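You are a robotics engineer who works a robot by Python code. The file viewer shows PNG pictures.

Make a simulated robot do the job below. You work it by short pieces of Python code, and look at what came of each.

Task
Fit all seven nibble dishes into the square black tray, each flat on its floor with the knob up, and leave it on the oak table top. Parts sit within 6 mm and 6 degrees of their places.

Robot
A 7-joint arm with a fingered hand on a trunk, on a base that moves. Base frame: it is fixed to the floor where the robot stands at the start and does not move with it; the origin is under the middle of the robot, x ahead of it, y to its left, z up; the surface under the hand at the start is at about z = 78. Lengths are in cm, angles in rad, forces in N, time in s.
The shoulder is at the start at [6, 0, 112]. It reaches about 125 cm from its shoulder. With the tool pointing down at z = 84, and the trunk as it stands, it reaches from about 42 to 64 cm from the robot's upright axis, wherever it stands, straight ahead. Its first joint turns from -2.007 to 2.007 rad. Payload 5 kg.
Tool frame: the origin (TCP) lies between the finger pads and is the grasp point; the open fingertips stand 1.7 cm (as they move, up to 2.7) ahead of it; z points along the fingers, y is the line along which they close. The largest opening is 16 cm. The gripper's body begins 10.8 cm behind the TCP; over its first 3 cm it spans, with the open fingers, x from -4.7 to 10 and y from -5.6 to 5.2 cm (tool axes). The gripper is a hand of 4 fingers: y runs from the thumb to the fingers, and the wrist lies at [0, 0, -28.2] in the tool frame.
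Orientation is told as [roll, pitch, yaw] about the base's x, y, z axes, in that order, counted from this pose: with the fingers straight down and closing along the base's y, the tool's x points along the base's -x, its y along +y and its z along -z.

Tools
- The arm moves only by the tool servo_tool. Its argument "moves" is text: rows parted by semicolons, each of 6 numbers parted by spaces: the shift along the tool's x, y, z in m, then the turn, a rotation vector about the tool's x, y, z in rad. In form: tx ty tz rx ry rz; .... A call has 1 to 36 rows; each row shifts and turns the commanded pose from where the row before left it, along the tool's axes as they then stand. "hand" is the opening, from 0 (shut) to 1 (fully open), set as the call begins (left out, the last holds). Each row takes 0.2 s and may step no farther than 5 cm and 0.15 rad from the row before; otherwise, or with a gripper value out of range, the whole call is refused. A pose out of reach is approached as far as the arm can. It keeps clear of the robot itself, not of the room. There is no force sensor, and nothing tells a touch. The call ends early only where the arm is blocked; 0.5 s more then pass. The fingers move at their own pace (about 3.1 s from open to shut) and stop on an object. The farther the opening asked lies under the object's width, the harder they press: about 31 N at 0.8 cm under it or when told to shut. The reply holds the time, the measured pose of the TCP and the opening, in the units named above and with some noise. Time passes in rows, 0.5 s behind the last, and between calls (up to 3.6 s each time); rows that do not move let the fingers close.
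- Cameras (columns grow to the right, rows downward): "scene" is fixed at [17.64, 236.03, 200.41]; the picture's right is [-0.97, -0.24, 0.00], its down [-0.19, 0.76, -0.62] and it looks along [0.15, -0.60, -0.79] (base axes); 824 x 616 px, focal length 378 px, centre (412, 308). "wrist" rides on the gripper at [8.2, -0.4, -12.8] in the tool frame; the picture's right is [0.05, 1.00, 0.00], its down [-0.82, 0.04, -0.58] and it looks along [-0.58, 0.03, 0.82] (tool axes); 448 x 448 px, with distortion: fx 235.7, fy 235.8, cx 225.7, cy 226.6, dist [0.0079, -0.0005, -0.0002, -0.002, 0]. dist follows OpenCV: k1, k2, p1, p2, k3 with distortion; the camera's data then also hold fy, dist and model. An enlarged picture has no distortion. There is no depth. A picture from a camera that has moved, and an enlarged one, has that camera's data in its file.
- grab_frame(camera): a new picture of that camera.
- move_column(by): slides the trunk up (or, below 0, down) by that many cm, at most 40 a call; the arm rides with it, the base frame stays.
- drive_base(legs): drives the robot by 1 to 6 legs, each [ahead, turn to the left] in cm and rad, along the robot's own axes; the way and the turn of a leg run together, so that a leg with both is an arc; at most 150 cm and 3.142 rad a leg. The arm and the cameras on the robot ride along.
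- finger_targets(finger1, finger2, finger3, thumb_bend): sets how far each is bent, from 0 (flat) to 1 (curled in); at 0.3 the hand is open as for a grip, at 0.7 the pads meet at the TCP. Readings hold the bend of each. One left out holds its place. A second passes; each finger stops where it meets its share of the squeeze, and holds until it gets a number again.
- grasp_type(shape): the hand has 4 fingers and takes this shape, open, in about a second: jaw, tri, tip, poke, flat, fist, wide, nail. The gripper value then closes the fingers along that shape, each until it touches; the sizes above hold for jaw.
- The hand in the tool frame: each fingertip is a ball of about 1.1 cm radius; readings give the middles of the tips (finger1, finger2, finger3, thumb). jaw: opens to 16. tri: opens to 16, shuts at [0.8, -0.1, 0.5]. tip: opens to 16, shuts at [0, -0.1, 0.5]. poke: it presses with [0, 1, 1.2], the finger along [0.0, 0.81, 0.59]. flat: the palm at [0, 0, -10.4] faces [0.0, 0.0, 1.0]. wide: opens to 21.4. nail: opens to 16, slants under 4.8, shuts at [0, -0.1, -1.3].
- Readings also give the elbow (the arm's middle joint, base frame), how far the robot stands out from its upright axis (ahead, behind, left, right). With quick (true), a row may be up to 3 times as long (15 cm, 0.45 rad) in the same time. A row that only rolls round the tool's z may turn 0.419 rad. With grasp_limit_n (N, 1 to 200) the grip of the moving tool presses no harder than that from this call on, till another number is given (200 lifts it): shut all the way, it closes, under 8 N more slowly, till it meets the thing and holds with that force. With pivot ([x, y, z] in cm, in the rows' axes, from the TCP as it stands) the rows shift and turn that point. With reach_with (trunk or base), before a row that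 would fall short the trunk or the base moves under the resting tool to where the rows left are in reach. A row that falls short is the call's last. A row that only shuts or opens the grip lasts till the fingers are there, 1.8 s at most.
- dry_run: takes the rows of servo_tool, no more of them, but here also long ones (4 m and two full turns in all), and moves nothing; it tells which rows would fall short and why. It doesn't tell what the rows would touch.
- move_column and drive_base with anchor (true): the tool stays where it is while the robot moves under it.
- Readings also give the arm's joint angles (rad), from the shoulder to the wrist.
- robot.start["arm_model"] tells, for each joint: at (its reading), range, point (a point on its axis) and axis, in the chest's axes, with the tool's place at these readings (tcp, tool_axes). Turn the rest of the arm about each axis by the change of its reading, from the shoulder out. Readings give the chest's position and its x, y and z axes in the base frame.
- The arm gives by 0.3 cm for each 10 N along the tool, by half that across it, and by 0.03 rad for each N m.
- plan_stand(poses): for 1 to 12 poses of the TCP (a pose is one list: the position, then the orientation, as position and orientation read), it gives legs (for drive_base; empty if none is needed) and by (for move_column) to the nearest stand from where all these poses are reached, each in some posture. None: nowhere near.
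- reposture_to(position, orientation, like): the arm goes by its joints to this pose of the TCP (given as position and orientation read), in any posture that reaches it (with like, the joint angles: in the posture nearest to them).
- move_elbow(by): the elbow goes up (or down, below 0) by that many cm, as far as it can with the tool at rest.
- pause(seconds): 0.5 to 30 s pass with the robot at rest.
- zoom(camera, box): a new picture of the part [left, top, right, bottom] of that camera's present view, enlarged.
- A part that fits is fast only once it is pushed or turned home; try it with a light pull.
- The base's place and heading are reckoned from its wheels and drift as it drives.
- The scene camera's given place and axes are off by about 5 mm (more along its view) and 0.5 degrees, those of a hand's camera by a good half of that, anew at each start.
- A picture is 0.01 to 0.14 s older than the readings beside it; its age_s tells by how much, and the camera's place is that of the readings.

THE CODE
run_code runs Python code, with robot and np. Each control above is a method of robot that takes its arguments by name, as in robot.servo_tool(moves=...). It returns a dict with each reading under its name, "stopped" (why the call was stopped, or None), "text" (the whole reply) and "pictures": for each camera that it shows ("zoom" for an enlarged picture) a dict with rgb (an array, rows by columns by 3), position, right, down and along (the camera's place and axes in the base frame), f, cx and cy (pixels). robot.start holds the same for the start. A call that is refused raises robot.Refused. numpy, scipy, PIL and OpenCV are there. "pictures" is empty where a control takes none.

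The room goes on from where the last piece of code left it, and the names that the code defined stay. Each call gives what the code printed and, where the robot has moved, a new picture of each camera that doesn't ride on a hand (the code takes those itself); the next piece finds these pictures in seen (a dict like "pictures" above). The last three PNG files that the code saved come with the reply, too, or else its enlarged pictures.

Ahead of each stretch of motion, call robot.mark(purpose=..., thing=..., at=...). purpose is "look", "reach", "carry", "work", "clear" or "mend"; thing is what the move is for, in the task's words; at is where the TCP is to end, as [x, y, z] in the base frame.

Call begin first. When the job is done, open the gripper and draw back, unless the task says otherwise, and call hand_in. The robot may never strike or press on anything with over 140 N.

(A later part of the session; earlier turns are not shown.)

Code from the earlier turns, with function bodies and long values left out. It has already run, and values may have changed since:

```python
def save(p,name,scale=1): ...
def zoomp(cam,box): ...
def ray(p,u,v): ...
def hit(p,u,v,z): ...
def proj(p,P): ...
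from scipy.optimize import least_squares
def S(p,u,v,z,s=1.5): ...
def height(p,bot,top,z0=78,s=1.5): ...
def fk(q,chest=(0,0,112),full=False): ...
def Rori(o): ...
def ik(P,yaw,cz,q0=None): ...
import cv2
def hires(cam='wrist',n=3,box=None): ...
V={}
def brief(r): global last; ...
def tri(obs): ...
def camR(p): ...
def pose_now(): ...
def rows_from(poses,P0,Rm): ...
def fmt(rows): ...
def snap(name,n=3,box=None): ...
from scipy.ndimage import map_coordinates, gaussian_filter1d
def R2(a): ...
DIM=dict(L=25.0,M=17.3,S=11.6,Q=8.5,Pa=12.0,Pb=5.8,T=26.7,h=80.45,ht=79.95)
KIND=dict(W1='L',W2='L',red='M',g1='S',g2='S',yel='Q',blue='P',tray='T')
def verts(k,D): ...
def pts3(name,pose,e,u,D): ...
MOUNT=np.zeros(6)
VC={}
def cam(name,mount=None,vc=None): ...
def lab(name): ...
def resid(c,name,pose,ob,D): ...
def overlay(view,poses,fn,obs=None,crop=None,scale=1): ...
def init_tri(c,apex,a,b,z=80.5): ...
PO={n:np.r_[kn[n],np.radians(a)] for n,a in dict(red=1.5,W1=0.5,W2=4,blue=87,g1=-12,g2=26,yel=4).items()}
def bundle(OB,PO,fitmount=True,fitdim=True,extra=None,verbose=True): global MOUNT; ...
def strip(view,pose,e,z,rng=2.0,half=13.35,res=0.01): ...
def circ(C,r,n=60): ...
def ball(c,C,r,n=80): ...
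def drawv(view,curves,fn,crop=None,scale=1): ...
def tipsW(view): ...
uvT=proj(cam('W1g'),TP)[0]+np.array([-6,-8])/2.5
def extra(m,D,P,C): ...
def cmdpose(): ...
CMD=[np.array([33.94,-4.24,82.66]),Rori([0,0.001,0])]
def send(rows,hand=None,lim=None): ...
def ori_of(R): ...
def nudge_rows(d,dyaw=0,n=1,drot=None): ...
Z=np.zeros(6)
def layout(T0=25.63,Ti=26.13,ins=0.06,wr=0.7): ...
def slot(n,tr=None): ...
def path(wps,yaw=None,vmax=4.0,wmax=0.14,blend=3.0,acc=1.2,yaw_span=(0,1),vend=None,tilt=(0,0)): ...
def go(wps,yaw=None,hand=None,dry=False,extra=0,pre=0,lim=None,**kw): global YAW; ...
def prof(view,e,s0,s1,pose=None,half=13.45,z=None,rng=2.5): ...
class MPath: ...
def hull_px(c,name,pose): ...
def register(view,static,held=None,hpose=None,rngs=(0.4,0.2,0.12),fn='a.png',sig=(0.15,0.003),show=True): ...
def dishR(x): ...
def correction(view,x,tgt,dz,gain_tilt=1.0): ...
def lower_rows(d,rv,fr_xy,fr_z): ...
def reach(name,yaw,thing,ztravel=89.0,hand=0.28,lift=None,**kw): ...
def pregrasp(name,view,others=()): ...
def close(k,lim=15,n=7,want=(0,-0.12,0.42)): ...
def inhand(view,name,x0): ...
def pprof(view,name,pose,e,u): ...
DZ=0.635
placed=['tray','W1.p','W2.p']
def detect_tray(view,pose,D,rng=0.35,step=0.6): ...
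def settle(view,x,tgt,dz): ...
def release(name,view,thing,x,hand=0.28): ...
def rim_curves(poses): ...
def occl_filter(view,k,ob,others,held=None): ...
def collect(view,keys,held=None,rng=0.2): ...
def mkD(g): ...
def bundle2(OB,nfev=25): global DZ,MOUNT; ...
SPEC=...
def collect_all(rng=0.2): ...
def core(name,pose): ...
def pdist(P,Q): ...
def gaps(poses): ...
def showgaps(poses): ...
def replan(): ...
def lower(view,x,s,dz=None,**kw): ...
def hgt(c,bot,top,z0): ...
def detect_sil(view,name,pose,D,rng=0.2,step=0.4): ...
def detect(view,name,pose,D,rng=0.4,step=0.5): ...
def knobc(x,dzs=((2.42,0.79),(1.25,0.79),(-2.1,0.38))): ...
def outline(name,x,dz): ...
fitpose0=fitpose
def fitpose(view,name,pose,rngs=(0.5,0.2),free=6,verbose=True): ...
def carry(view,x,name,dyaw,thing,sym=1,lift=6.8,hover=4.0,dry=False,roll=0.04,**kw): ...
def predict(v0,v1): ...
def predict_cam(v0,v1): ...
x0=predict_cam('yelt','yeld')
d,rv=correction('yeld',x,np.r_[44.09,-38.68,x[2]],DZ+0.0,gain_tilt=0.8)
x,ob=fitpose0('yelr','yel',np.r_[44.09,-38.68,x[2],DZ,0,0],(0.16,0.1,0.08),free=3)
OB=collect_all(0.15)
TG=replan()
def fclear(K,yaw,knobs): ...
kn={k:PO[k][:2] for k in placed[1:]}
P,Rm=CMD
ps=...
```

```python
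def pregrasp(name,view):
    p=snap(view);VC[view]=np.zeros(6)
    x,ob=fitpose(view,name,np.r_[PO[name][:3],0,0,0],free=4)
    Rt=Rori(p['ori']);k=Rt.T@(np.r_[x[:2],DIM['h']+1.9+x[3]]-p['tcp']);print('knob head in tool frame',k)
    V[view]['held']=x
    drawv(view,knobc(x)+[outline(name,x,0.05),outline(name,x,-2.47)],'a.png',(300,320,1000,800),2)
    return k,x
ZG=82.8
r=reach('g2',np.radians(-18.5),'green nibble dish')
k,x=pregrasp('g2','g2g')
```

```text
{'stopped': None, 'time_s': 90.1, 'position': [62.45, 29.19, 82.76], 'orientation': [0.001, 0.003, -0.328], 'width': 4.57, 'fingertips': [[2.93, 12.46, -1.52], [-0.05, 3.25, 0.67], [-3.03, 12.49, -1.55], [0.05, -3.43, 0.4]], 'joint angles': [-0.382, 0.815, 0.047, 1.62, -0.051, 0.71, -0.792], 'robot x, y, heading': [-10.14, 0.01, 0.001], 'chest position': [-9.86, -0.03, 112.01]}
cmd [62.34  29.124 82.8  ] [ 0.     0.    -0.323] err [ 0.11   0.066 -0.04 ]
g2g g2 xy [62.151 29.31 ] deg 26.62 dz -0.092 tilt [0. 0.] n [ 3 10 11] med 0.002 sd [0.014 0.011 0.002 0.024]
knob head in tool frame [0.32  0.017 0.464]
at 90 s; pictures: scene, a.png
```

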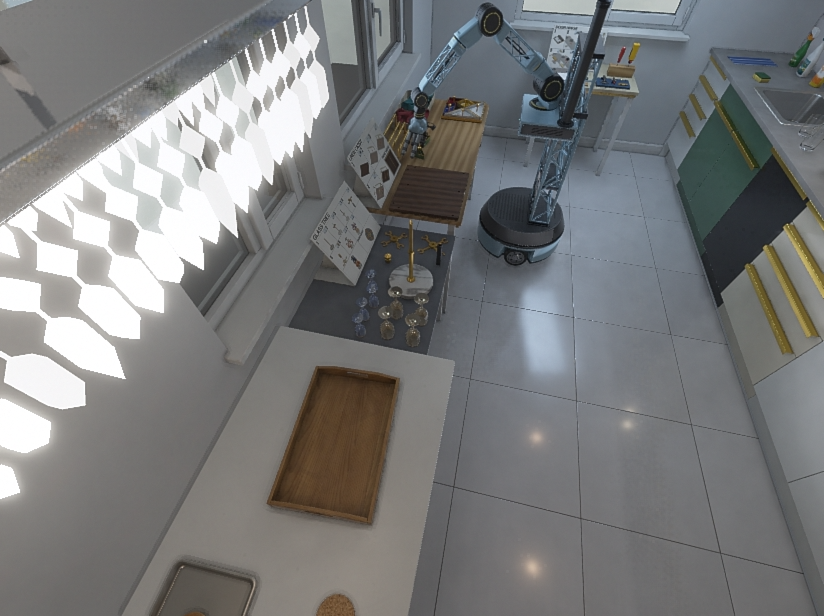

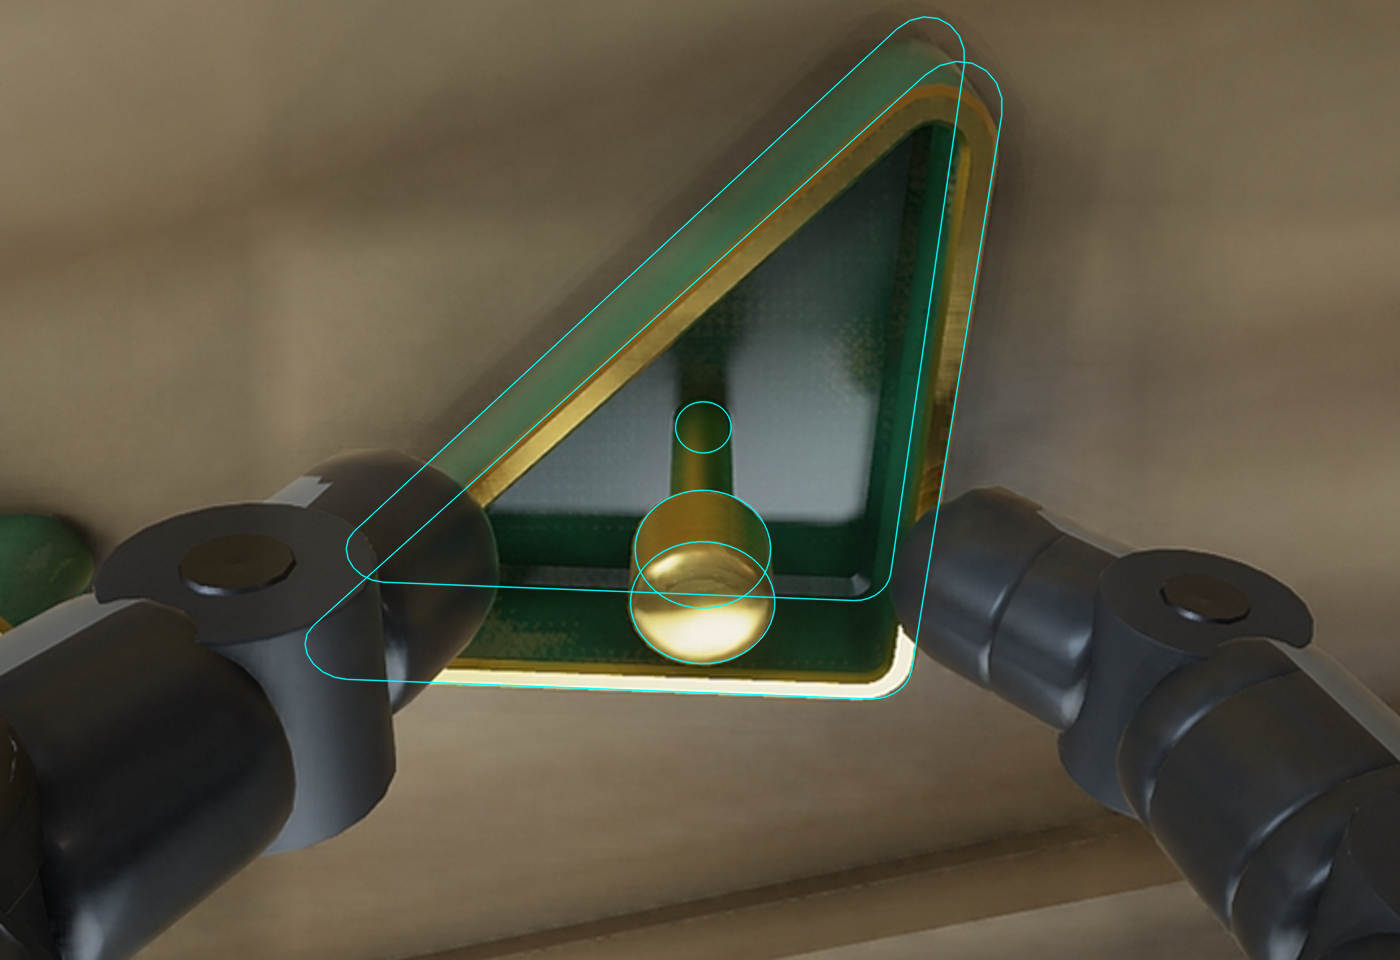

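```python
for v in V:
    p=V[v]
    if 'tcp' in p:
        Rt=Rori(p['ori']);print(v,Rt.T@(p['position']-p['tcp']),Rt.T@p['along'])
```

```text
start [  8.09  -0.56 -12.82] [-0.576  0.03   0.817]
back [  8.11  -0.4  -12.73] [-0.577  0.029  0.817]
W1h [  8.195  -0.45  -12.656] [-0.576  0.03   0.817]
W1g [  8.14  -0.35 -12.83] [-0.577  0.03   0.816]
W1c [  8.12  -0.28 -12.6 ] [-0.577  0.029  0.816]
W1t [  8.03  -0.45 -12.74] [-0.577  0.029  0.816]
W1d [  8.245  -0.48  -12.825] [-0.577  0.03   0.816]
W1r [  8.254  -0.442 -12.763] [-0.576  0.03   0.817]
W2g [  8.052  -0.355 -12.826] [-0.575  0.027  0.818]
W2c [  7.961  -0.511 -12.746] [-0.574  0.028  0.818]
W2t [  8.153  -0.415 -12.979] [-0.575  0.027  0.817]
W2d [  8.008  -0.454 -12.757] [-0.575  0.03   0.818]
W2e [  8.018  -0.464 -12.747] [-0.576  0.03   0.817]
W2f [  8.188  -0.356 -12.693] [-0.576  0.031  0.817]
W2r [  8.217  -0.339 -12.668] [-0.578  0.03   0.816]
redg [  8.2    -0.563 -12.787] [-0.577  0.032  0.816]
redc [  8.222  -0.578 -12.872] [-0.574  0.03   0.818]
redt [  8.152  -0.415 -12.79 ] [-0.577  0.029  0.816]
redd [  8.085  -0.502 -12.72 ] [-0.577  0.031  0.816]
rede [  8.192  -0.467 -12.759] [-0.577  0.031  0.816]
redr [  8.199  -0.46  -12.758] [-0.577  0.031  0.816]
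blueg [  8.129  -0.46  -12.707] [-0.576  0.03   0.817]
bluec [  8.288  -0.504 -12.744] [-0.576  0.027  0.817]
bluet [  8.208  -0.375 -12.676] [-0.577  0.03   0.816]
blued [  8.115  -0.452 -12.673] [-0.574  0.029  0.818]
bluer [  8.135  -0.488 -12.735] [-0.576  0.03   0.817]
yelg [  8.224  -0.543 -12.832] [-0.578  0.03   0.815]
yelc [  8.106  -0.519 -12.719] [-0.577  0.03   0.816]
yelt [  8.03   -0.41  -12.811] [-0.576  0.031  0.817]
yeld [  8.249  -0.653 -12.669] [-0.577  0.03   0.816]
yelr [  8.141  -0.5   -12.719] [-0.575  0.031  0.817]
g2g [  8.397  -0.381 -12.685] [-0.577  0.029  0.817]
at 90 s; pictures: none, as the robot has not moved
```

```python
def ktool(view,x):
    c=cam(view);Rt=Rori(V[view]['ori']);T_=c['position']+ray(c,*uvT)*(15.57-MOUNT[2])
    return Rt.T@(np.r_[x[:2],DIM['h']+x[3]]+dishR(x)@[0,0,1.9]-T_)+[0,0,0.5]
for v,n in (('W2c','W2'),('redc','red'),('bluec','blue'),('yelc','yel'),('yelt','yel')):
    xx,_=fitpose0(v,n,V[v]['held'],(0.16,0.1),verbose=False);print(v,ktool(v,xx))
k=ktool('g2g',x);print('now',k)
```

```text
W2c [ 0.021 -0.082  0.481]
redc [-0.043 -0.131  0.509]
bluec [-0.177 -0.201  0.417]
yelc [-0.059 -0.086  0.512]
yelt [-0.048 -0.152  0.474]
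now [0.029 0.05  0.362]
at 90 s; pictures: none, as the robot has not moved
```

```python
def snap(name,n=3,box=None):
    p=hires('wrist',n,box);p['ori']=np.array(last['orientation']);p['tcp']=p['position']-Rori(p['ori'])@np.array([8.16,-0.45,-12.755]);p['tips']=np.array(last['fingertips']);V[name]=p;return p
r=close(k,lim=11,n=6,want=(-0.02,-0.1,0.47))
p=snap('g2c');VC['g2c']=np.zeros(6)
x,ob=fitpose('g2c','g2',np.r_[x[:4],0,0],free=4);V['g2c']['held']=x;print(ktool('g2c',x))
drawv('g2c',knobc(x)+[outline('g2',x,0.05),outline('g2',x,-2.47)],'c.png',(300,320,1000,800),1.6)
assert 0.9<r['width']<1.7 and np.abs(ktool('g2c',x)[0])<0.3
s=carry('g2c',x,'g2',1.1,'green nibble dish',roll=0.045)
p=snap('g2t');VC['g2t']=np.zeros(6);x0=predict('g2c','g2t');x0[4:]*=0.3
x=register('g2t',placed,'g2',x0,sig=(0.1,0.0015));print(s[:2],np.degrees(s[2]))
drawv('g2t',knobc(x)+[outline('g2',x,0.05),outline('g2',x,-2.47)],'b.png',(400,320,920,760),2.5)
```

```text
shift [0.001 0.158 0.108]
{'stopped': None, 'time_s': 92.0, 'position': [62.5, 29.37, 82.86], 'orientation': [0.001, 0.003, -0.328], 'width': 1.38, 'fingertips': [[2.93, 12.46, -1.52], [-0.01, 1.69, 0.53], [-3.03, 12.49, -1.55], [-0.01, -2.05, 0.4]], 'joint angles': [-0.384, 0.813, 0.047, 1.62, -0.051, 0.71, -0.791], 'robot x, y, heading': [-10.14, 0.01, 0.001], 'chest position': [-9.87, -0.01, 112.01]}
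cmd [62.341 29.282 82.908] [ 0.     0.    -0.323] err [ 0.159  0.088 -0.048]
g2c g2 xy [62.405 29.252] deg 26.97 dz -0.097 tilt [0. 0.] n [0 6 7] med 0.002 sd [0.897 0.867 0.005 1.564]
[-0.039 -0.033  0.49 ]
turn 62.99245855423127 to [ 37.385 -42.994  86.908]
{'stopped': None, 'time_s': 98.1, 'position': [37.38, -42.91, 86.95], 'orientation': [0.039, 0.002, 0.772], 'width': 1.28, 'fingertips': [[3.03, 9.46, 0.61], [0.06, 1.68, 0.57], [-3.04, 9.44, 0.34], [0.02, -1.66, 0.46]], 'joint angles': [1.159, 0.639, 0.447, 1.962, -0.426, 0.675, -2.782], 'robot x, y, heading': [-10.14, 0.01, 0.001], 'chest position': [-9.89, -0.05, 111.97]}
cmd [ 37.385 -42.994  86.908] [0.045 0.    0.777] err [-0.005  0.084  0.042]
g2t corr [0.026 0.018 0.039] [ 0.29  -0.064  0.426] sd [0.012 0.012 0.022] [0.979 1.026 0.645]
   tray {1: (33, -0.031), 2: (23, 0.005)}
   W1.p {0: (12, 0.011), 1: (34, 0.005), 2: (11, -0.062)}
   W2.p {0: (31, -0.032), 1: (21, -0.014), 2: (11, -0.006)}
   red.p {0: (4, 0.004), 1: (17, -0.018), 2: (3, 0.06)}
   blue.p {0: (21, 0.005), 1: (14, 0.012), 2: (19, -0.0), 3: (14, 0.023)}
   yel.p {0: (18, -0.037), 1: (15, 0.002), 3: (3, 0.025)}
g2t g2 xy [ 37.203 -42.921] deg 89.67 dz 3.996 tilt [-0.121  1.439] n [2 3 7] med 0.003 sd [0.027 0.184 0.033 0.395 0.09  0.049]
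[ 37.468 -43.051] 89.96481180620452
at 98 s; pictures: scene, c.png, a.png, b.png
```

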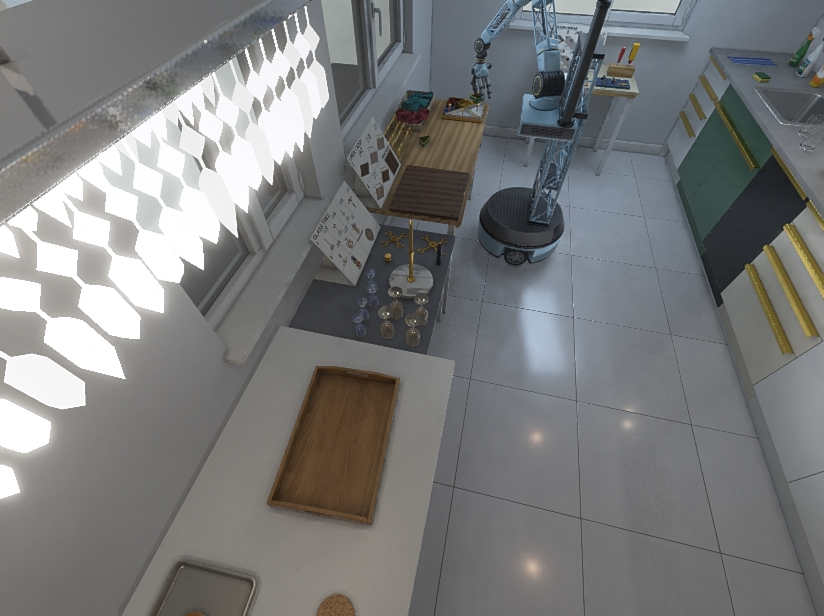

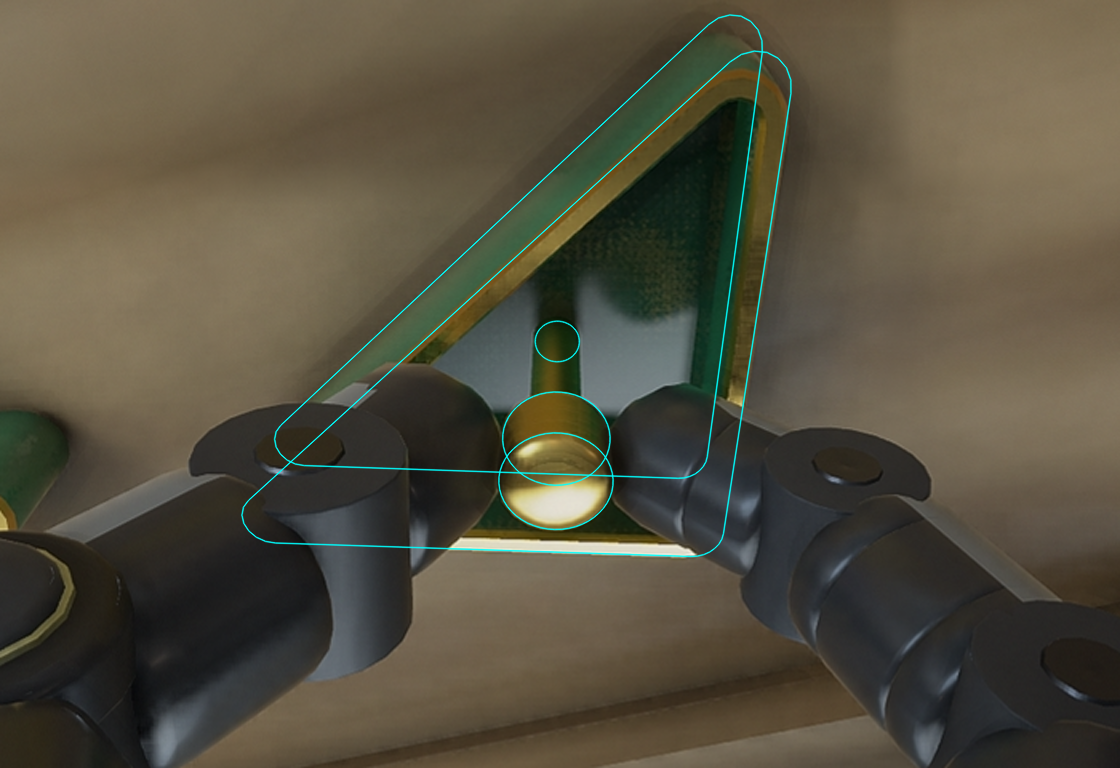

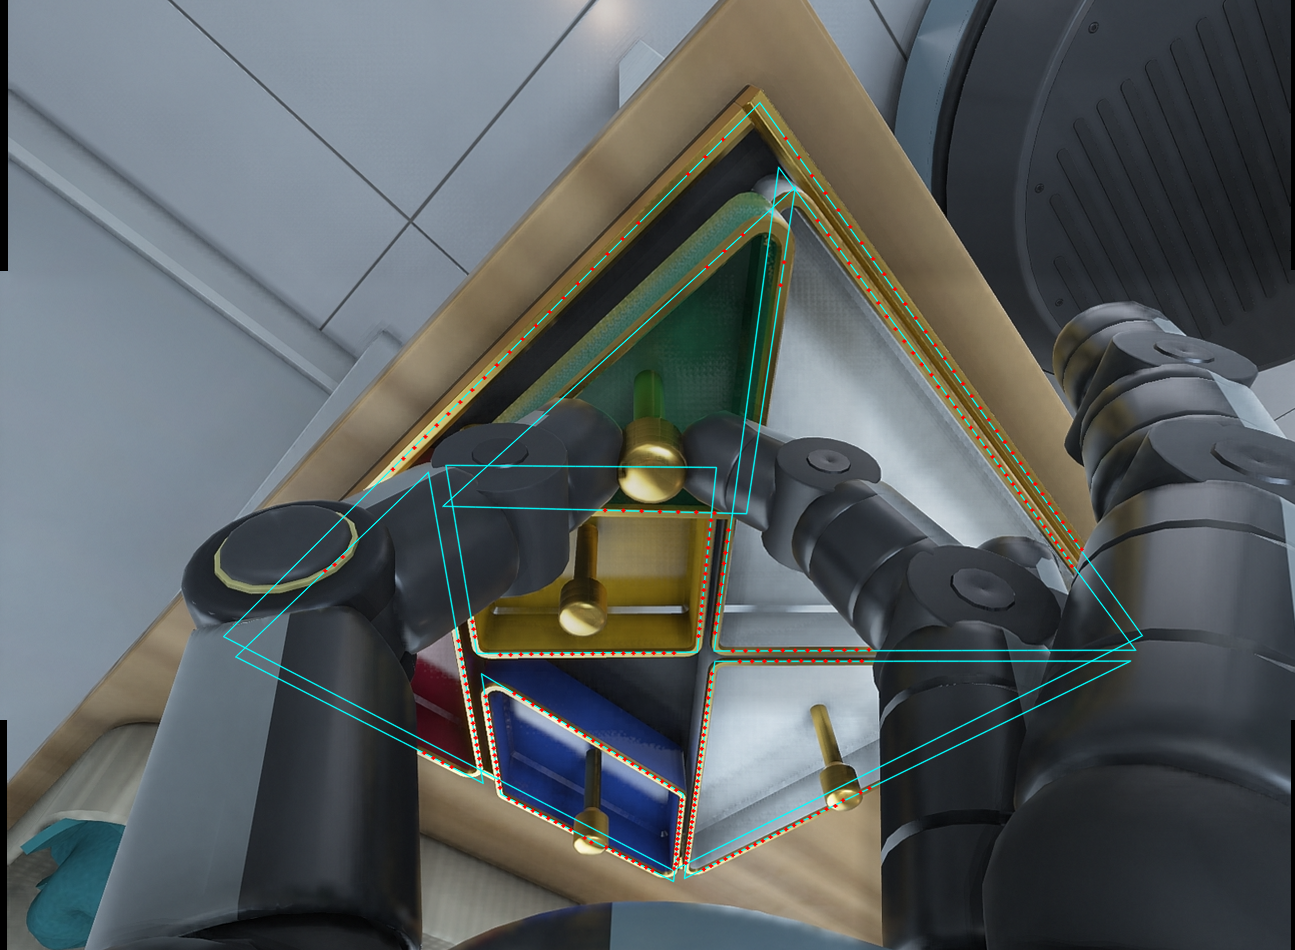

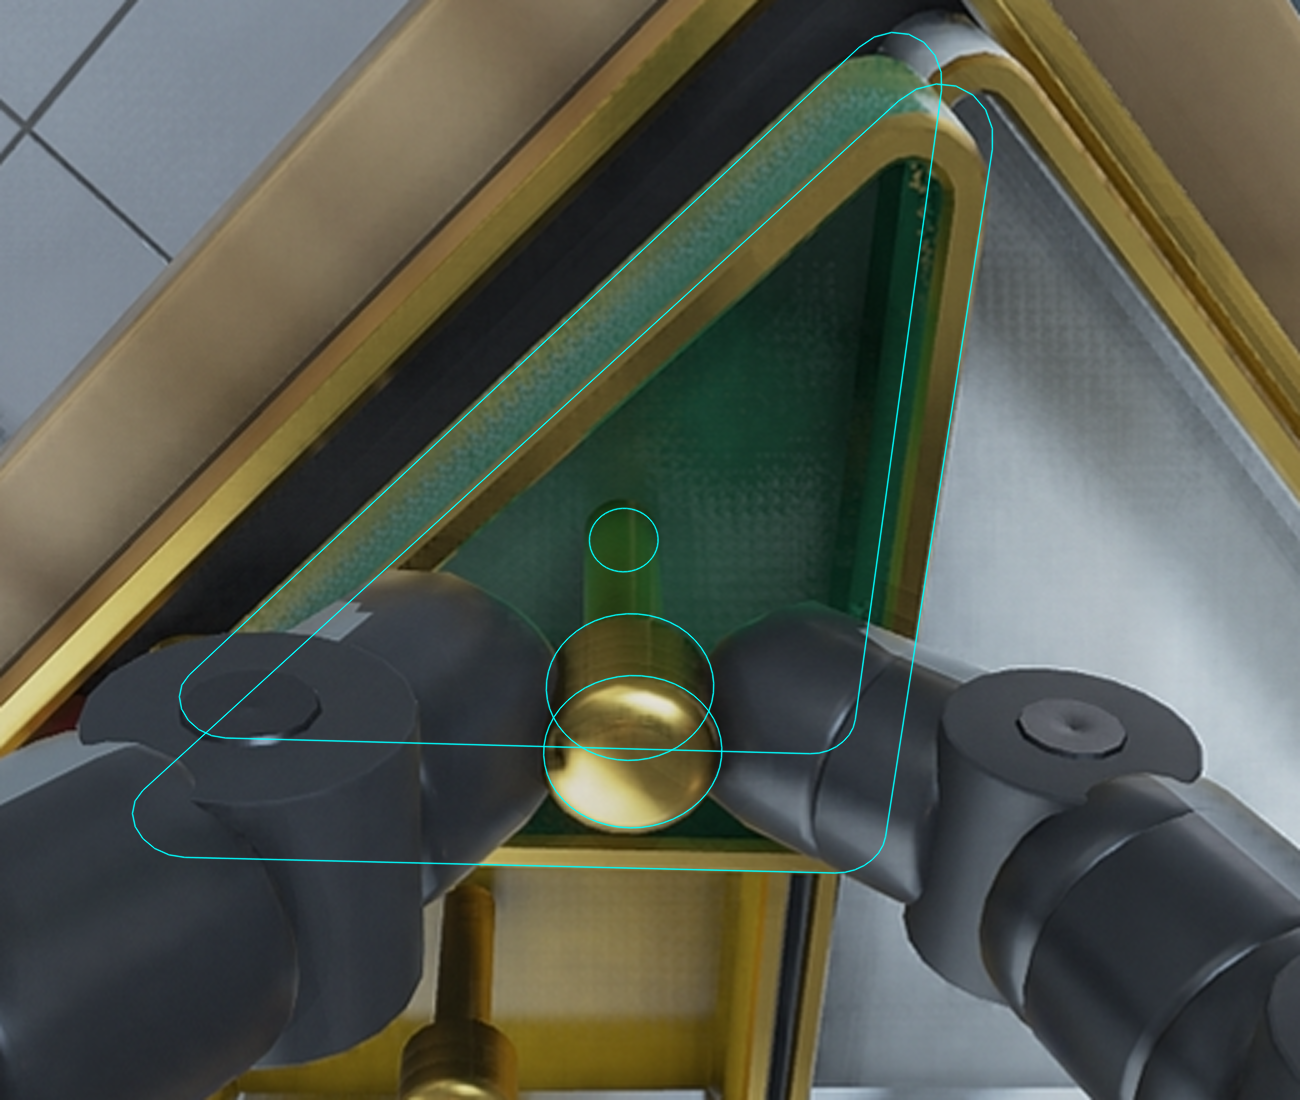

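```python
HM=np.zeros((1300,1300),np.uint8)
cv2.fillPoly(HM,[np.array([(415,612),(440,578),(500,563),(540,541),(582,542),(612,560),(626,585),(623,640),(592,674),(572,688),(572,800),(380,800)]),np.array([(675,580),(695,557),(726,553),(768,568),(790,582),(830,580),(890,610),(900,800),(750,800),(750,684),(710,666),(672,640)])],1)
HM=cv2.dilate(HM,np.ones((11,11),np.uint8))
def heldfit(view,name,x0,rngs=(0.14,0.08,0.06),mask=True,free=6,bottom=True):
    c=cam(view);Lb=lab(view);v=verts(KIND[name],DIM);n=len(v);x=np.array(x0,float)
    W=lambda x,L:np.r_[x[:2],DIM['h']+x[3]]+L@dishR(x).T
    for rng in rngs:
        cl=dishR(x).T@(c['position']-np.r_[x[:2],DIM['h']+x[3]]);F=[]
        for e in range(n):
            a,b=v[e],v[(e+1)%n];ln=np.linalg.norm(b-a);T=np.r_[(b-a)/ln,0];N=np.array([T[1],-T[0],0])
            def mar(i):
                p_=v[(i-1)%n]-v[i];q_=v[(i+1)%n]-v[i];ang=np.arccos(p_@q_/np.linalg.norm(p_)/np.linalg.norm(q_));return 0.6/np.tan(ang/2)+0.3
            for s_ in np.arange(mar(e),ln-mar((e+1)%n),0.3):
                Pp=np.r_[a,0]+T*s_;sg=1 if (cl-Pp)@N>0 else -1
                F.append((Pp-sg*0.17*N+[0,0,0.05],T,0.2,e))
                if bottom and (cl-Pp)@N/cl[2]>0.15: F.append((Pp+0.16*N+[0,0,-2.47],T,0.2,10+e))
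        a0=np.arctan2(cl[1],cl[0])
        for t in np.linspace(-1.0,1.0,9):
            u=np.array([np.cos(a0+np.pi+t),np.sin(a0+np.pi+t),0]);F.append((u*0.79+[0,0,2.42],np.array([-u[1],u[0],0]),0.05,20))
        for t in np.linspace(-1.4,1.4,7):
            u=np.array([np.cos(a0+t),np.sin(a0+t),0]);F.append((u*0.40+[0,0,-2.1],np.array([-u[1],u[0],0]),0.04,21))
        L=[];O=[];ids=[]
        for Pp,T,hl,id_ in F:
            q=proj(c,W(x,np.array([Pp-T*hl,Pp,Pp+T*hl])));t=q[2]-q[0];tl=np.linalg.norm(t);t/=tl;nn=np.array([t[1],-t[0]])
            if mask and id_<20 and any(HM[int(w[1]),int(w[0])] for w in q): continue
            if id_<20 and np.linalg.norm(q[1]-proj(c,W(x,np.array([[0,0,2.2]])))[0])<42: continue
            sc_=c['f']/((W(x,Pp[None])[0]-c['position'])@c['along']);Rr=rng*sc_
            d=np.arange(-Rr-3,Rr+3,0.25);X=q[1]+d[:,None,None]*nn+np.linspace(-tl/2,tl/2,11)[None,:,None]*t
            pr=np.stack([map_coordinates(Lb[...,j],[X[...,1],X[...,0]],order=1).mean(1) for j in range(3)],1)
            Gd=np.linalg.norm(gaussian_filter1d(pr,3,axis=0,order=1),axis=1)*4;sh=np.arange(-Rr,Rr,0.1);g=np.interp(sh,d,Gd);j=g.argmax()
            if g[j]>1.0 and 0<j<len(sh)-1: L.append(Pp);O.append([*(q[1]+sh[j]*nn),*nn,sc_]);ids.append(id_)
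        L=np.array(L);O=np.array(O);ids=np.array(ids);xs=x.copy()
        res=lambda y:((proj(c,W(np.r_[y,xs[free:]],L))-O[:,:2])*O[:,2:4]).sum(1)/O[:,4]
        r=least_squares(lambda y:np.r_[res(y)/0.02,(y-xs[:free])/np.array([1,1,.2,.3,.08,.08])[:free]],x[:free],loss='soft_l1');x[:free]=r.x
    rs=res(r.x);sd=np.sqrt(np.diag(np.linalg.pinv(r.jac.T@r.jac)))
    print(view,name,'xy',x[:2],'deg %.2f dz %.3f tilt'%(np.degrees(x[2]),x[3]),np.degrees(x[4:]),'sd',sd,{int(i):(int((ids==i).sum()),round(float(np.median(rs[ids==i])),3)) for i in np.unique(ids)})
    print('   base centre',W(x,np.array([[0,0,-2.47]]))[0])
    V[view]['held']=x;return x
xc=heldfit('g2c','g2',V['g2c']['held'])
x=heldfit('g2t','g2',V['g2t']['held'])
drawv('g2t',knobc(x)+[outline('g2',x,0.05),outline('g2',x,-2.47)],'b.png',(400,320,920,760),2.5)
```

```text
g2c g2 xy [62.383 29.27 ] deg 27.02 dz -0.042 tilt [0.017 0.072] sd [0.011 0.007 0.002 0.02  0.003 0.005] {0: (10, 0.007), 1: (15, -0.001), 2: (6, -0.003), 11: (24, -0.0), 20: (9, -0.006), 21: (6, 0.0)}
   base centre [62.383 29.273 77.977]
g2t g2 xy [ 37.201 -42.96 ] deg 89.68 dz 4.074 tilt [-0.546  0.586] sd [0.01  0.009 0.002 0.021 0.004 0.003] {0: (10, 0.003), 1: (15, 0.0), 2: (6, 0.005), 11: (23, 0.0), 20: (9, -0.004), 21: (7, 0.027)}
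   base centre [ 37.178 -42.934  82.093]
at 98 s; pictures: b.png
```

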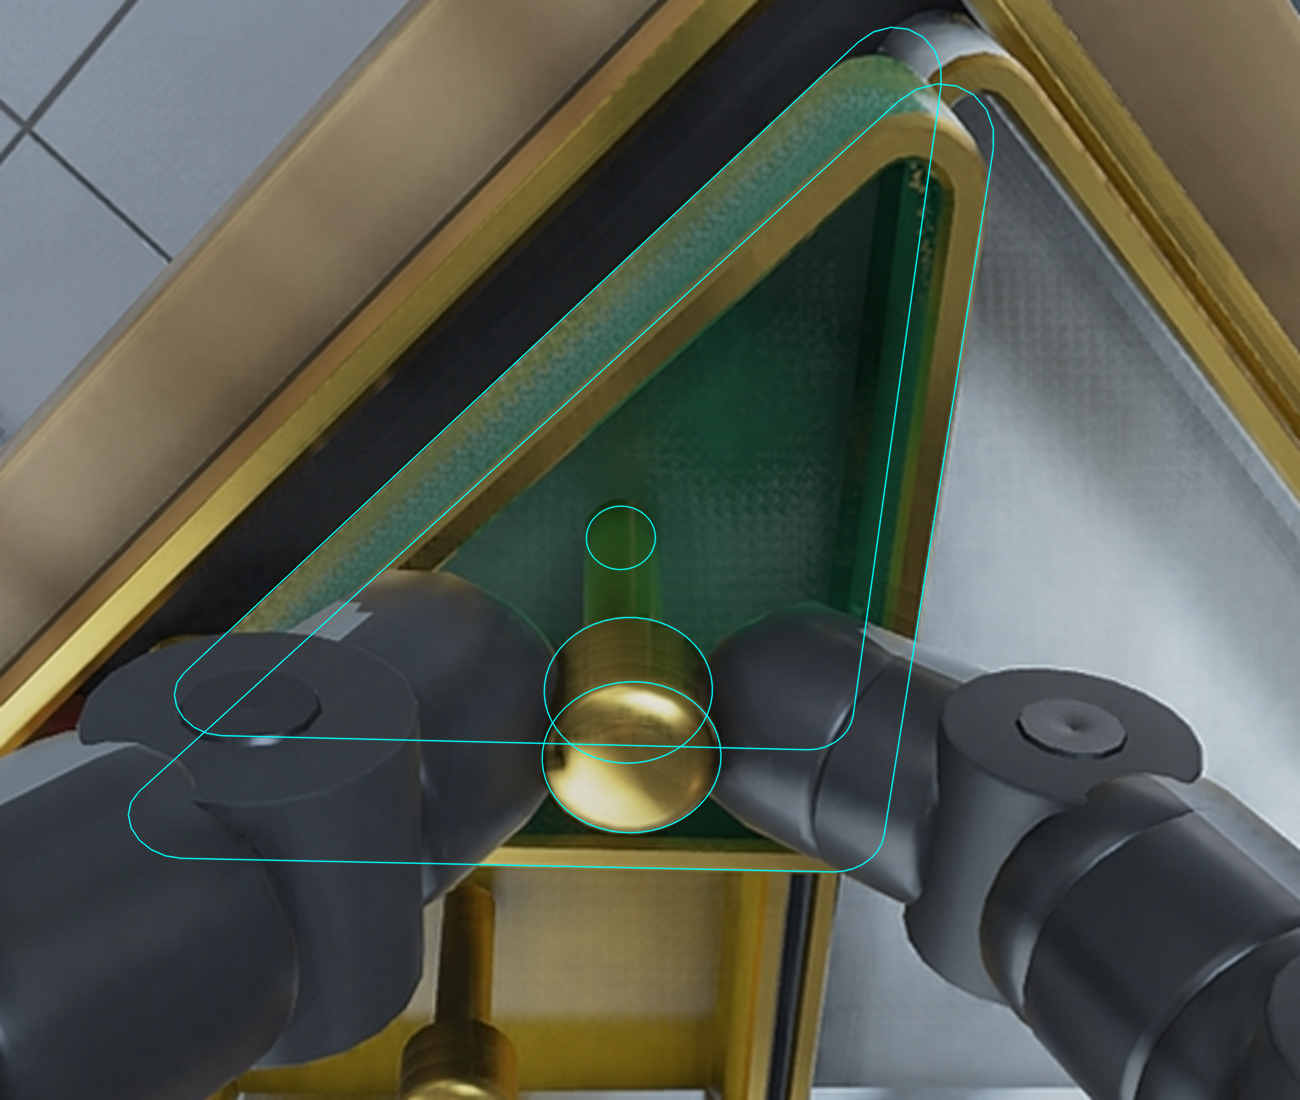

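```python
def lower(view,x,s,dz=None,**kw):
    d,rv=correction(view,x,s,DZ-0.05 if dz is None else dz,**kw);print('d',d,np.degrees(rv))
    return send(lower_rows(d,rv,[.55,.95,1,1,1,1,1,1,1,1],[0.0,.03,.08,.17,.33,.55,.77,.93,1,1]))
r=lower('g2t',x,s+[0.012,-0.013,0],dz=DZ+0.2,gain_tilt=0.5)
p=snap('g2d');register('g2d',placed,sig=(0.1,0.0015),rngs=(0.3,0.15,0.1))
x=heldfit('g2d','g2',predict_cam('g2t','g2d'),bottom=False);print(s[:2],np.degrees(s[2]))
showgaps({**{k:PO[k] for k in placed[1:]},'g2':x})
drawv('g2d',knobc(x)+[outline('g2',x,0.05),outline('g2',x,-2.47)],'b.png',(400,320,920,760),2.5)
```

```text
d [ 0.267 -0.092 -3.285] [-0.291 -0.275  0.289]
{'stopped': None, 'time_s': 100.4, 'position': [37.57, -42.94, 83.7], 'orientation': [0.044, 0.001, 0.781], 'width': 1.28, 'fingertips': [[3.03, 9.46, 0.61], [0.06, 1.68, 0.57], [-3.04, 9.44, 0.34], [0.02, -1.66, 0.46]], 'joint angles': [1.136, 0.691, 0.422, 1.957, -0.457, 0.634, -2.765], 'robot x, y, heading': [-10.14, 0.01, 0.001], 'chest position': [-9.88, -0.06, 111.97]}
cmd [ 37.652 -43.086  83.623] [0.038 0.    0.782] err [-0.082  0.146  0.077]
g2d corr [-0.083 -0.141 -0.002] [ 0.152 -0.288  0.537] sd [0.01  0.012 0.019] [0.998 1.085 0.8  ]
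   tray {1: (25, -0.02), 2: (14, 0.0)}
   W1.p {0: (10, 0.004), 1: (25, -0.0), 2: (16, -0.057)}
   W2.p {0: (25, -0.059), 1: (11, -0.006), 2: (9, 0.004)}
   red.p {0: (2, -0.003), 1: (22, -0.014)}
   blue.p {0: (21, -0.003), 1: (14, 0.005), 2: (9, -0.017), 3: (7, 0.05)}
   yel.p {0: (18, -0.034), 1: (18, 0.007), 2: (10, 0.001), 3: (9, 0.024)}
g2d g2 xy [ 37.388 -42.982] deg 89.87 dz 0.925 tilt [-0.367  0.677] sd [0.011 0.016 0.004 0.027 0.005 0.006] {0: (10, 0.003), 1: (15, 0.001), 2: (6, 0.005), 20: (8, -0.007), 21: (7, 0.014)}
   base centre [ 37.372 -42.953  78.944]
[ 37.468 -43.051] 89.96481180620452
{'W1.p|-x': [0.06, 0.07], 'W1.p|W2.p': [0.28, 0.28], 'W1.p|yel.p': [0.35, 0.35], 'W1.p|g2': [0.2, 0.2], 'W2.p|+y': [0.02, 0.1], 'W2.p|blue.p': [0.27, 0.3], 'red.p|+x': [0.22, 0.22], 'red.p|-y': [0.13, 0.14], 'red.p|blue.p': [0.38, 0.4], 'red.p|yel.p': [0.27, 0.32], 'blue.p|+x': [0.09, 0.13], 'yel.p|-y': [0.5, 6.09], 'yel.p|g2': [0.31, 0.32], 'g2|-y': [0.27, 0.28]}
at 100 s; pictures: scene, a.png, b.png
```

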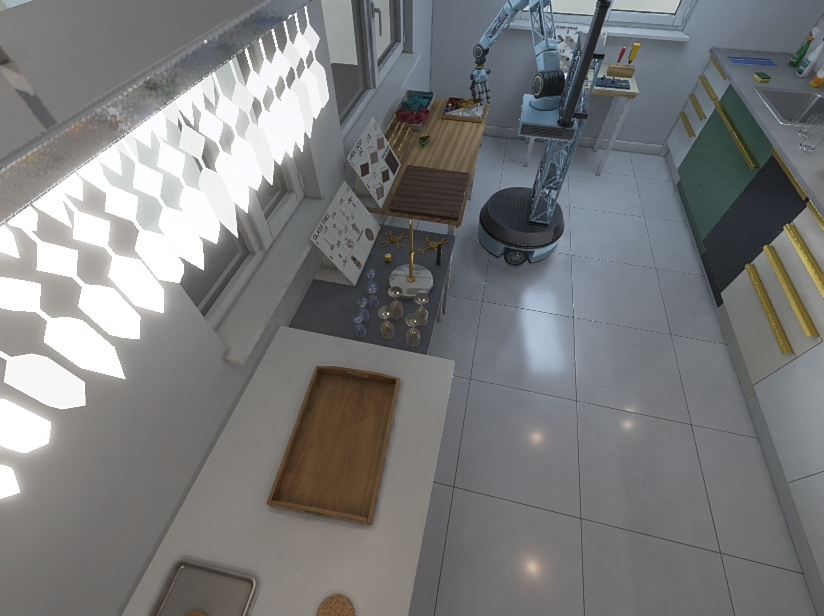

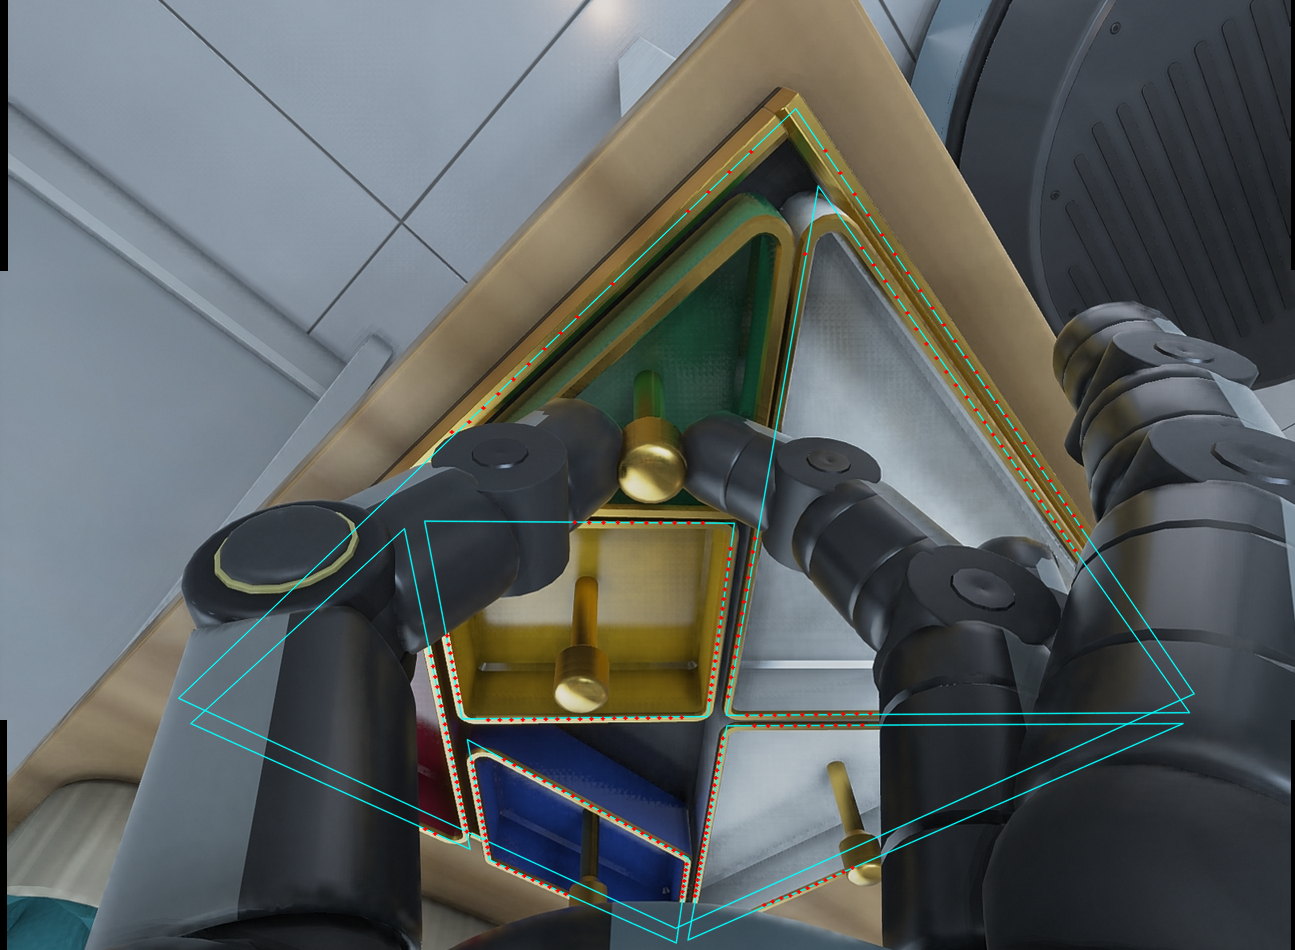

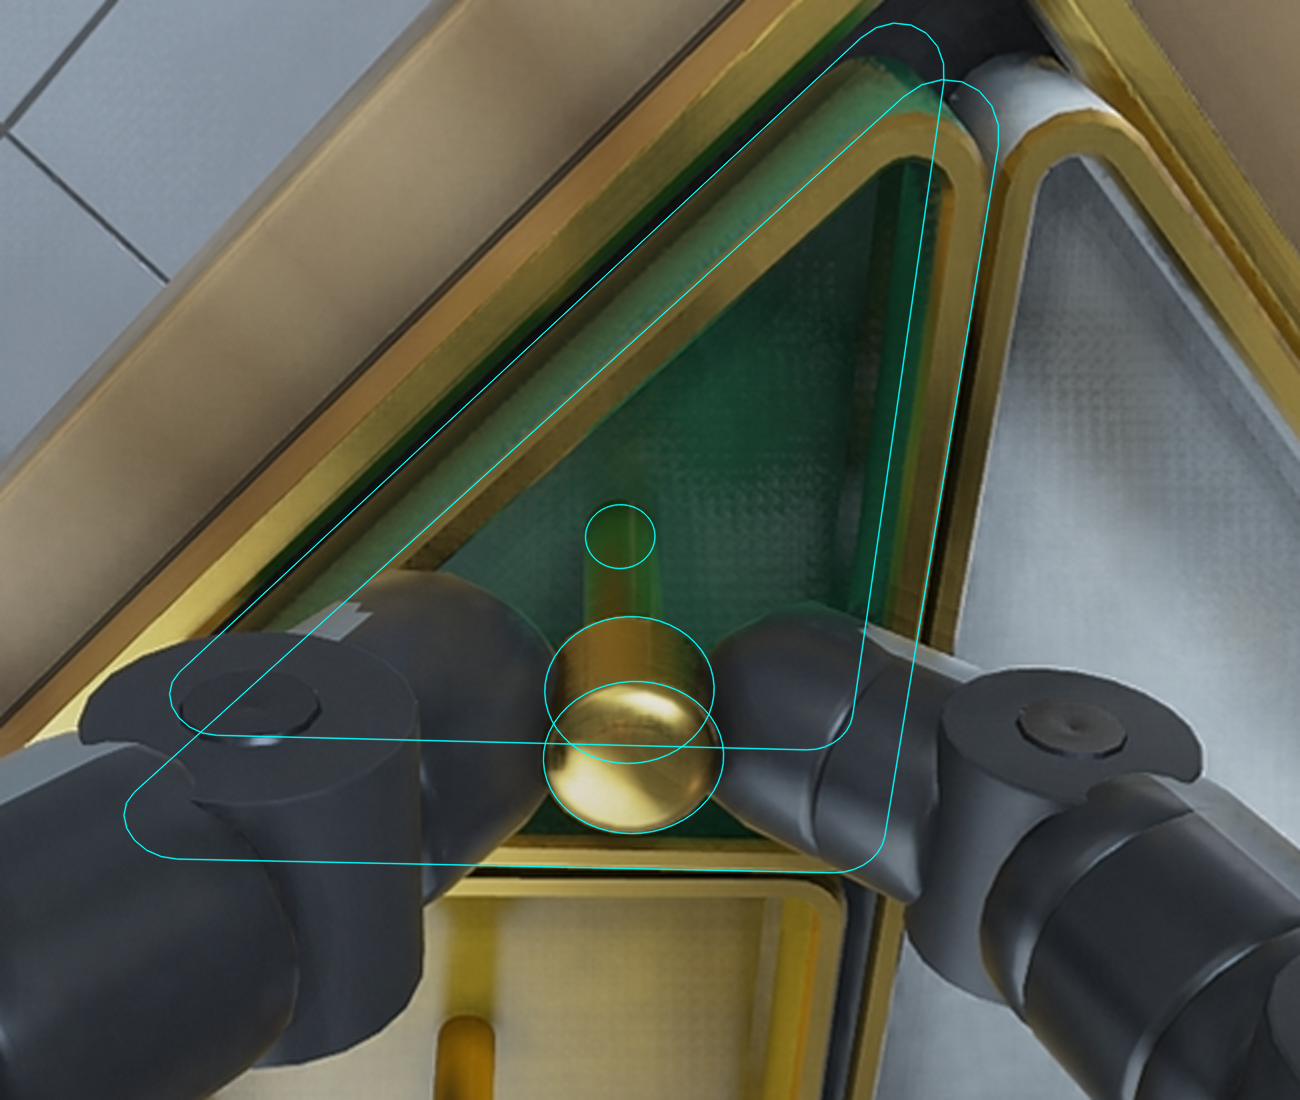

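```python
r=settle('g2d',x,np.r_[s[0]-0.01,s[1]+0.0,x[2]],DZ-0.0)
P=CMD[0];robot.mark(purpose='clear',thing='green nibble dish',at=[round(float(P[0]),1),round(float(P[1]),1),88])
r=send([Z]*4,hand=0.28)
p=snap('g2r');register('g2r',placed,sig=(0.1,0.0015),rngs=(0.3,0.15,0.1),show=False)
x=heldfit('g2r','g2',np.r_[s[0]-0.03,s[1]+0.03,x[2],DZ,0,0],bottom=False,mask=True)
drawv('g2r',knobc(x)+[outline('g2',x,0.05)],'b.png',(400,320,920,760),2)
assert abs(x[3]-DZ)<0.2 and np.abs(x[4:]).max()<0.03
PO['g2.p']=np.r_[x[:3],DZ,0,0];placed.append('g2.p')
r=reach('g1',np.radians(58),'green nibble dish')
k,x=pregrasp('g1','g1g');x=heldfit('g1g','g1',x,mask=False,free=4);k=ktool('g1g',x);print(k)
```

```text
d [ 0.07  -0.069 -0.336] [0. 0. 0.]
{'stopped': None, 'time_s': 101.7, 'position': [37.71, -42.95, 83.41], 'orientation': [0.044, 0.001, 0.781], 'width': 1.27, 'fingertips': [[3.03, 9.46, 0.61], [-0.01, 1.73, 0.65], [-3.04, 9.44, 0.34], [-0.06, -1.67, 0.43]], 'joint angles': [1.133, 0.7, 0.419, 1.953, -0.461, 0.63, -2.763], 'robot x, y, heading': [-10.14, 0.01, 0.001], 'chest position': [-9.9, -0.03, 111.98]}
cmd [ 37.722 -43.155  83.287] [0.038 0.    0.782] err [-0.012  0.205  0.123]
{'stopped': None, 'time_s': 104.2, 'position': [37.8, -43.05, 83.22], 'orientation': [0.041, -0.001, 0.782], 'width': 4.41, 'fingertips': [[2.99, 12.41, -1.38], [0.01, 3.21, 0.69], [-2.92, 12.51, -1.52], [0.07, -3.49, 0.48]], 'joint angles': [1.131, 0.7, 0.417, 1.955, -0.463, 0.623, -2.759], 'robot x, y, heading': [-10.14, 0.01, 0.001], 'chest position': [-9.88, -0.06, 111.97]}
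cmd [ 37.722 -43.155  83.287] [0.038 0.    0.782] err [ 0.078  0.105 -0.067]
g2r corr [-0.127 -0.079  0.102] [-0.2   -0.4    0.695] sd [0.01  0.012 0.017] [0.931 0.996 0.792]
   tray {1: (21, -0.027), 2: (6, 0.003)}
   W1.p {0: (12, 0.005), 1: (26, 0.001), 2: (20, -0.06)}
   W2.p {0: (23, -0.073), 1: (12, -0.002), 2: (12, 0.005)}
   red.p {0: (5, 0.006), 1: (26, -0.014)}
   blue.p {0: (21, -0.0), 1: (14, -0.0), 2: (8, -0.008), 3: (5, 0.065)}
   yel.p {0: (18, -0.026), 1: (18, 0.009), 2: (16, 0.005), 3: (14, 0.021)}
g2r g2 xy [ 37.537 -42.994] deg 89.84 dz 0.602 tilt [ 0.014 -0.127] sd [0.011 0.016 0.004 0.027 0.005 0.004] {0: (10, 0.003), 1: (15, -0.002), 2: (8, 0.006), 20: (9, -0.006), 21: (7, 0.033)}
   base centre [ 37.538 -43.     78.621]
{'stopped': None, 'time_s': 109.2, 'position': [62.36, 14.53, 82.79], 'orientation': [0.005, 0.001, 1.009], 'width': 4.41, 'fingertips': [[2.99, 12.41, -1.38], [0.08, 3.24, 0.62], [-2.92, 12.51, -1.52], [0.07, -3.49, 0.48]], 'joint angles': [0.131, 0.805, 0.473, 1.765, -0.525, 0.705, -1.955], 'robot x, y, heading': [-10.14, 0.01, 0.001], 'chest position': [-9.83, -0.01, 112.01]}
cmd [62.119 14.433 82.8  ] [0.    0.    1.012] err [ 0.241  0.097 -0.01 ]
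g1g g1 xy [62.31  14.458] deg -11.74 dz -0.070 tilt [0. 0.] n [12 11  1] med 0.002 sd [0.011 0.025 0.002 0.034]
knob head in tool frame [-0.086 -0.084  0.41 ]
g1g g1 xy [62.308 14.477] deg -11.56 dz -0.063 tilt [0. 0.] sd [0.011 0.018 0.002 0.028] {0: (19, -0.004), 1: (24, -0.008), 2: (17, 0.016), 20: (9, 0.024), 21: (7, 0.01)}
   base centre [62.308 14.477 77.956]
[-0.134 -0.013  0.386]
at 109 s; pictures: scene, b.png, a.png
```

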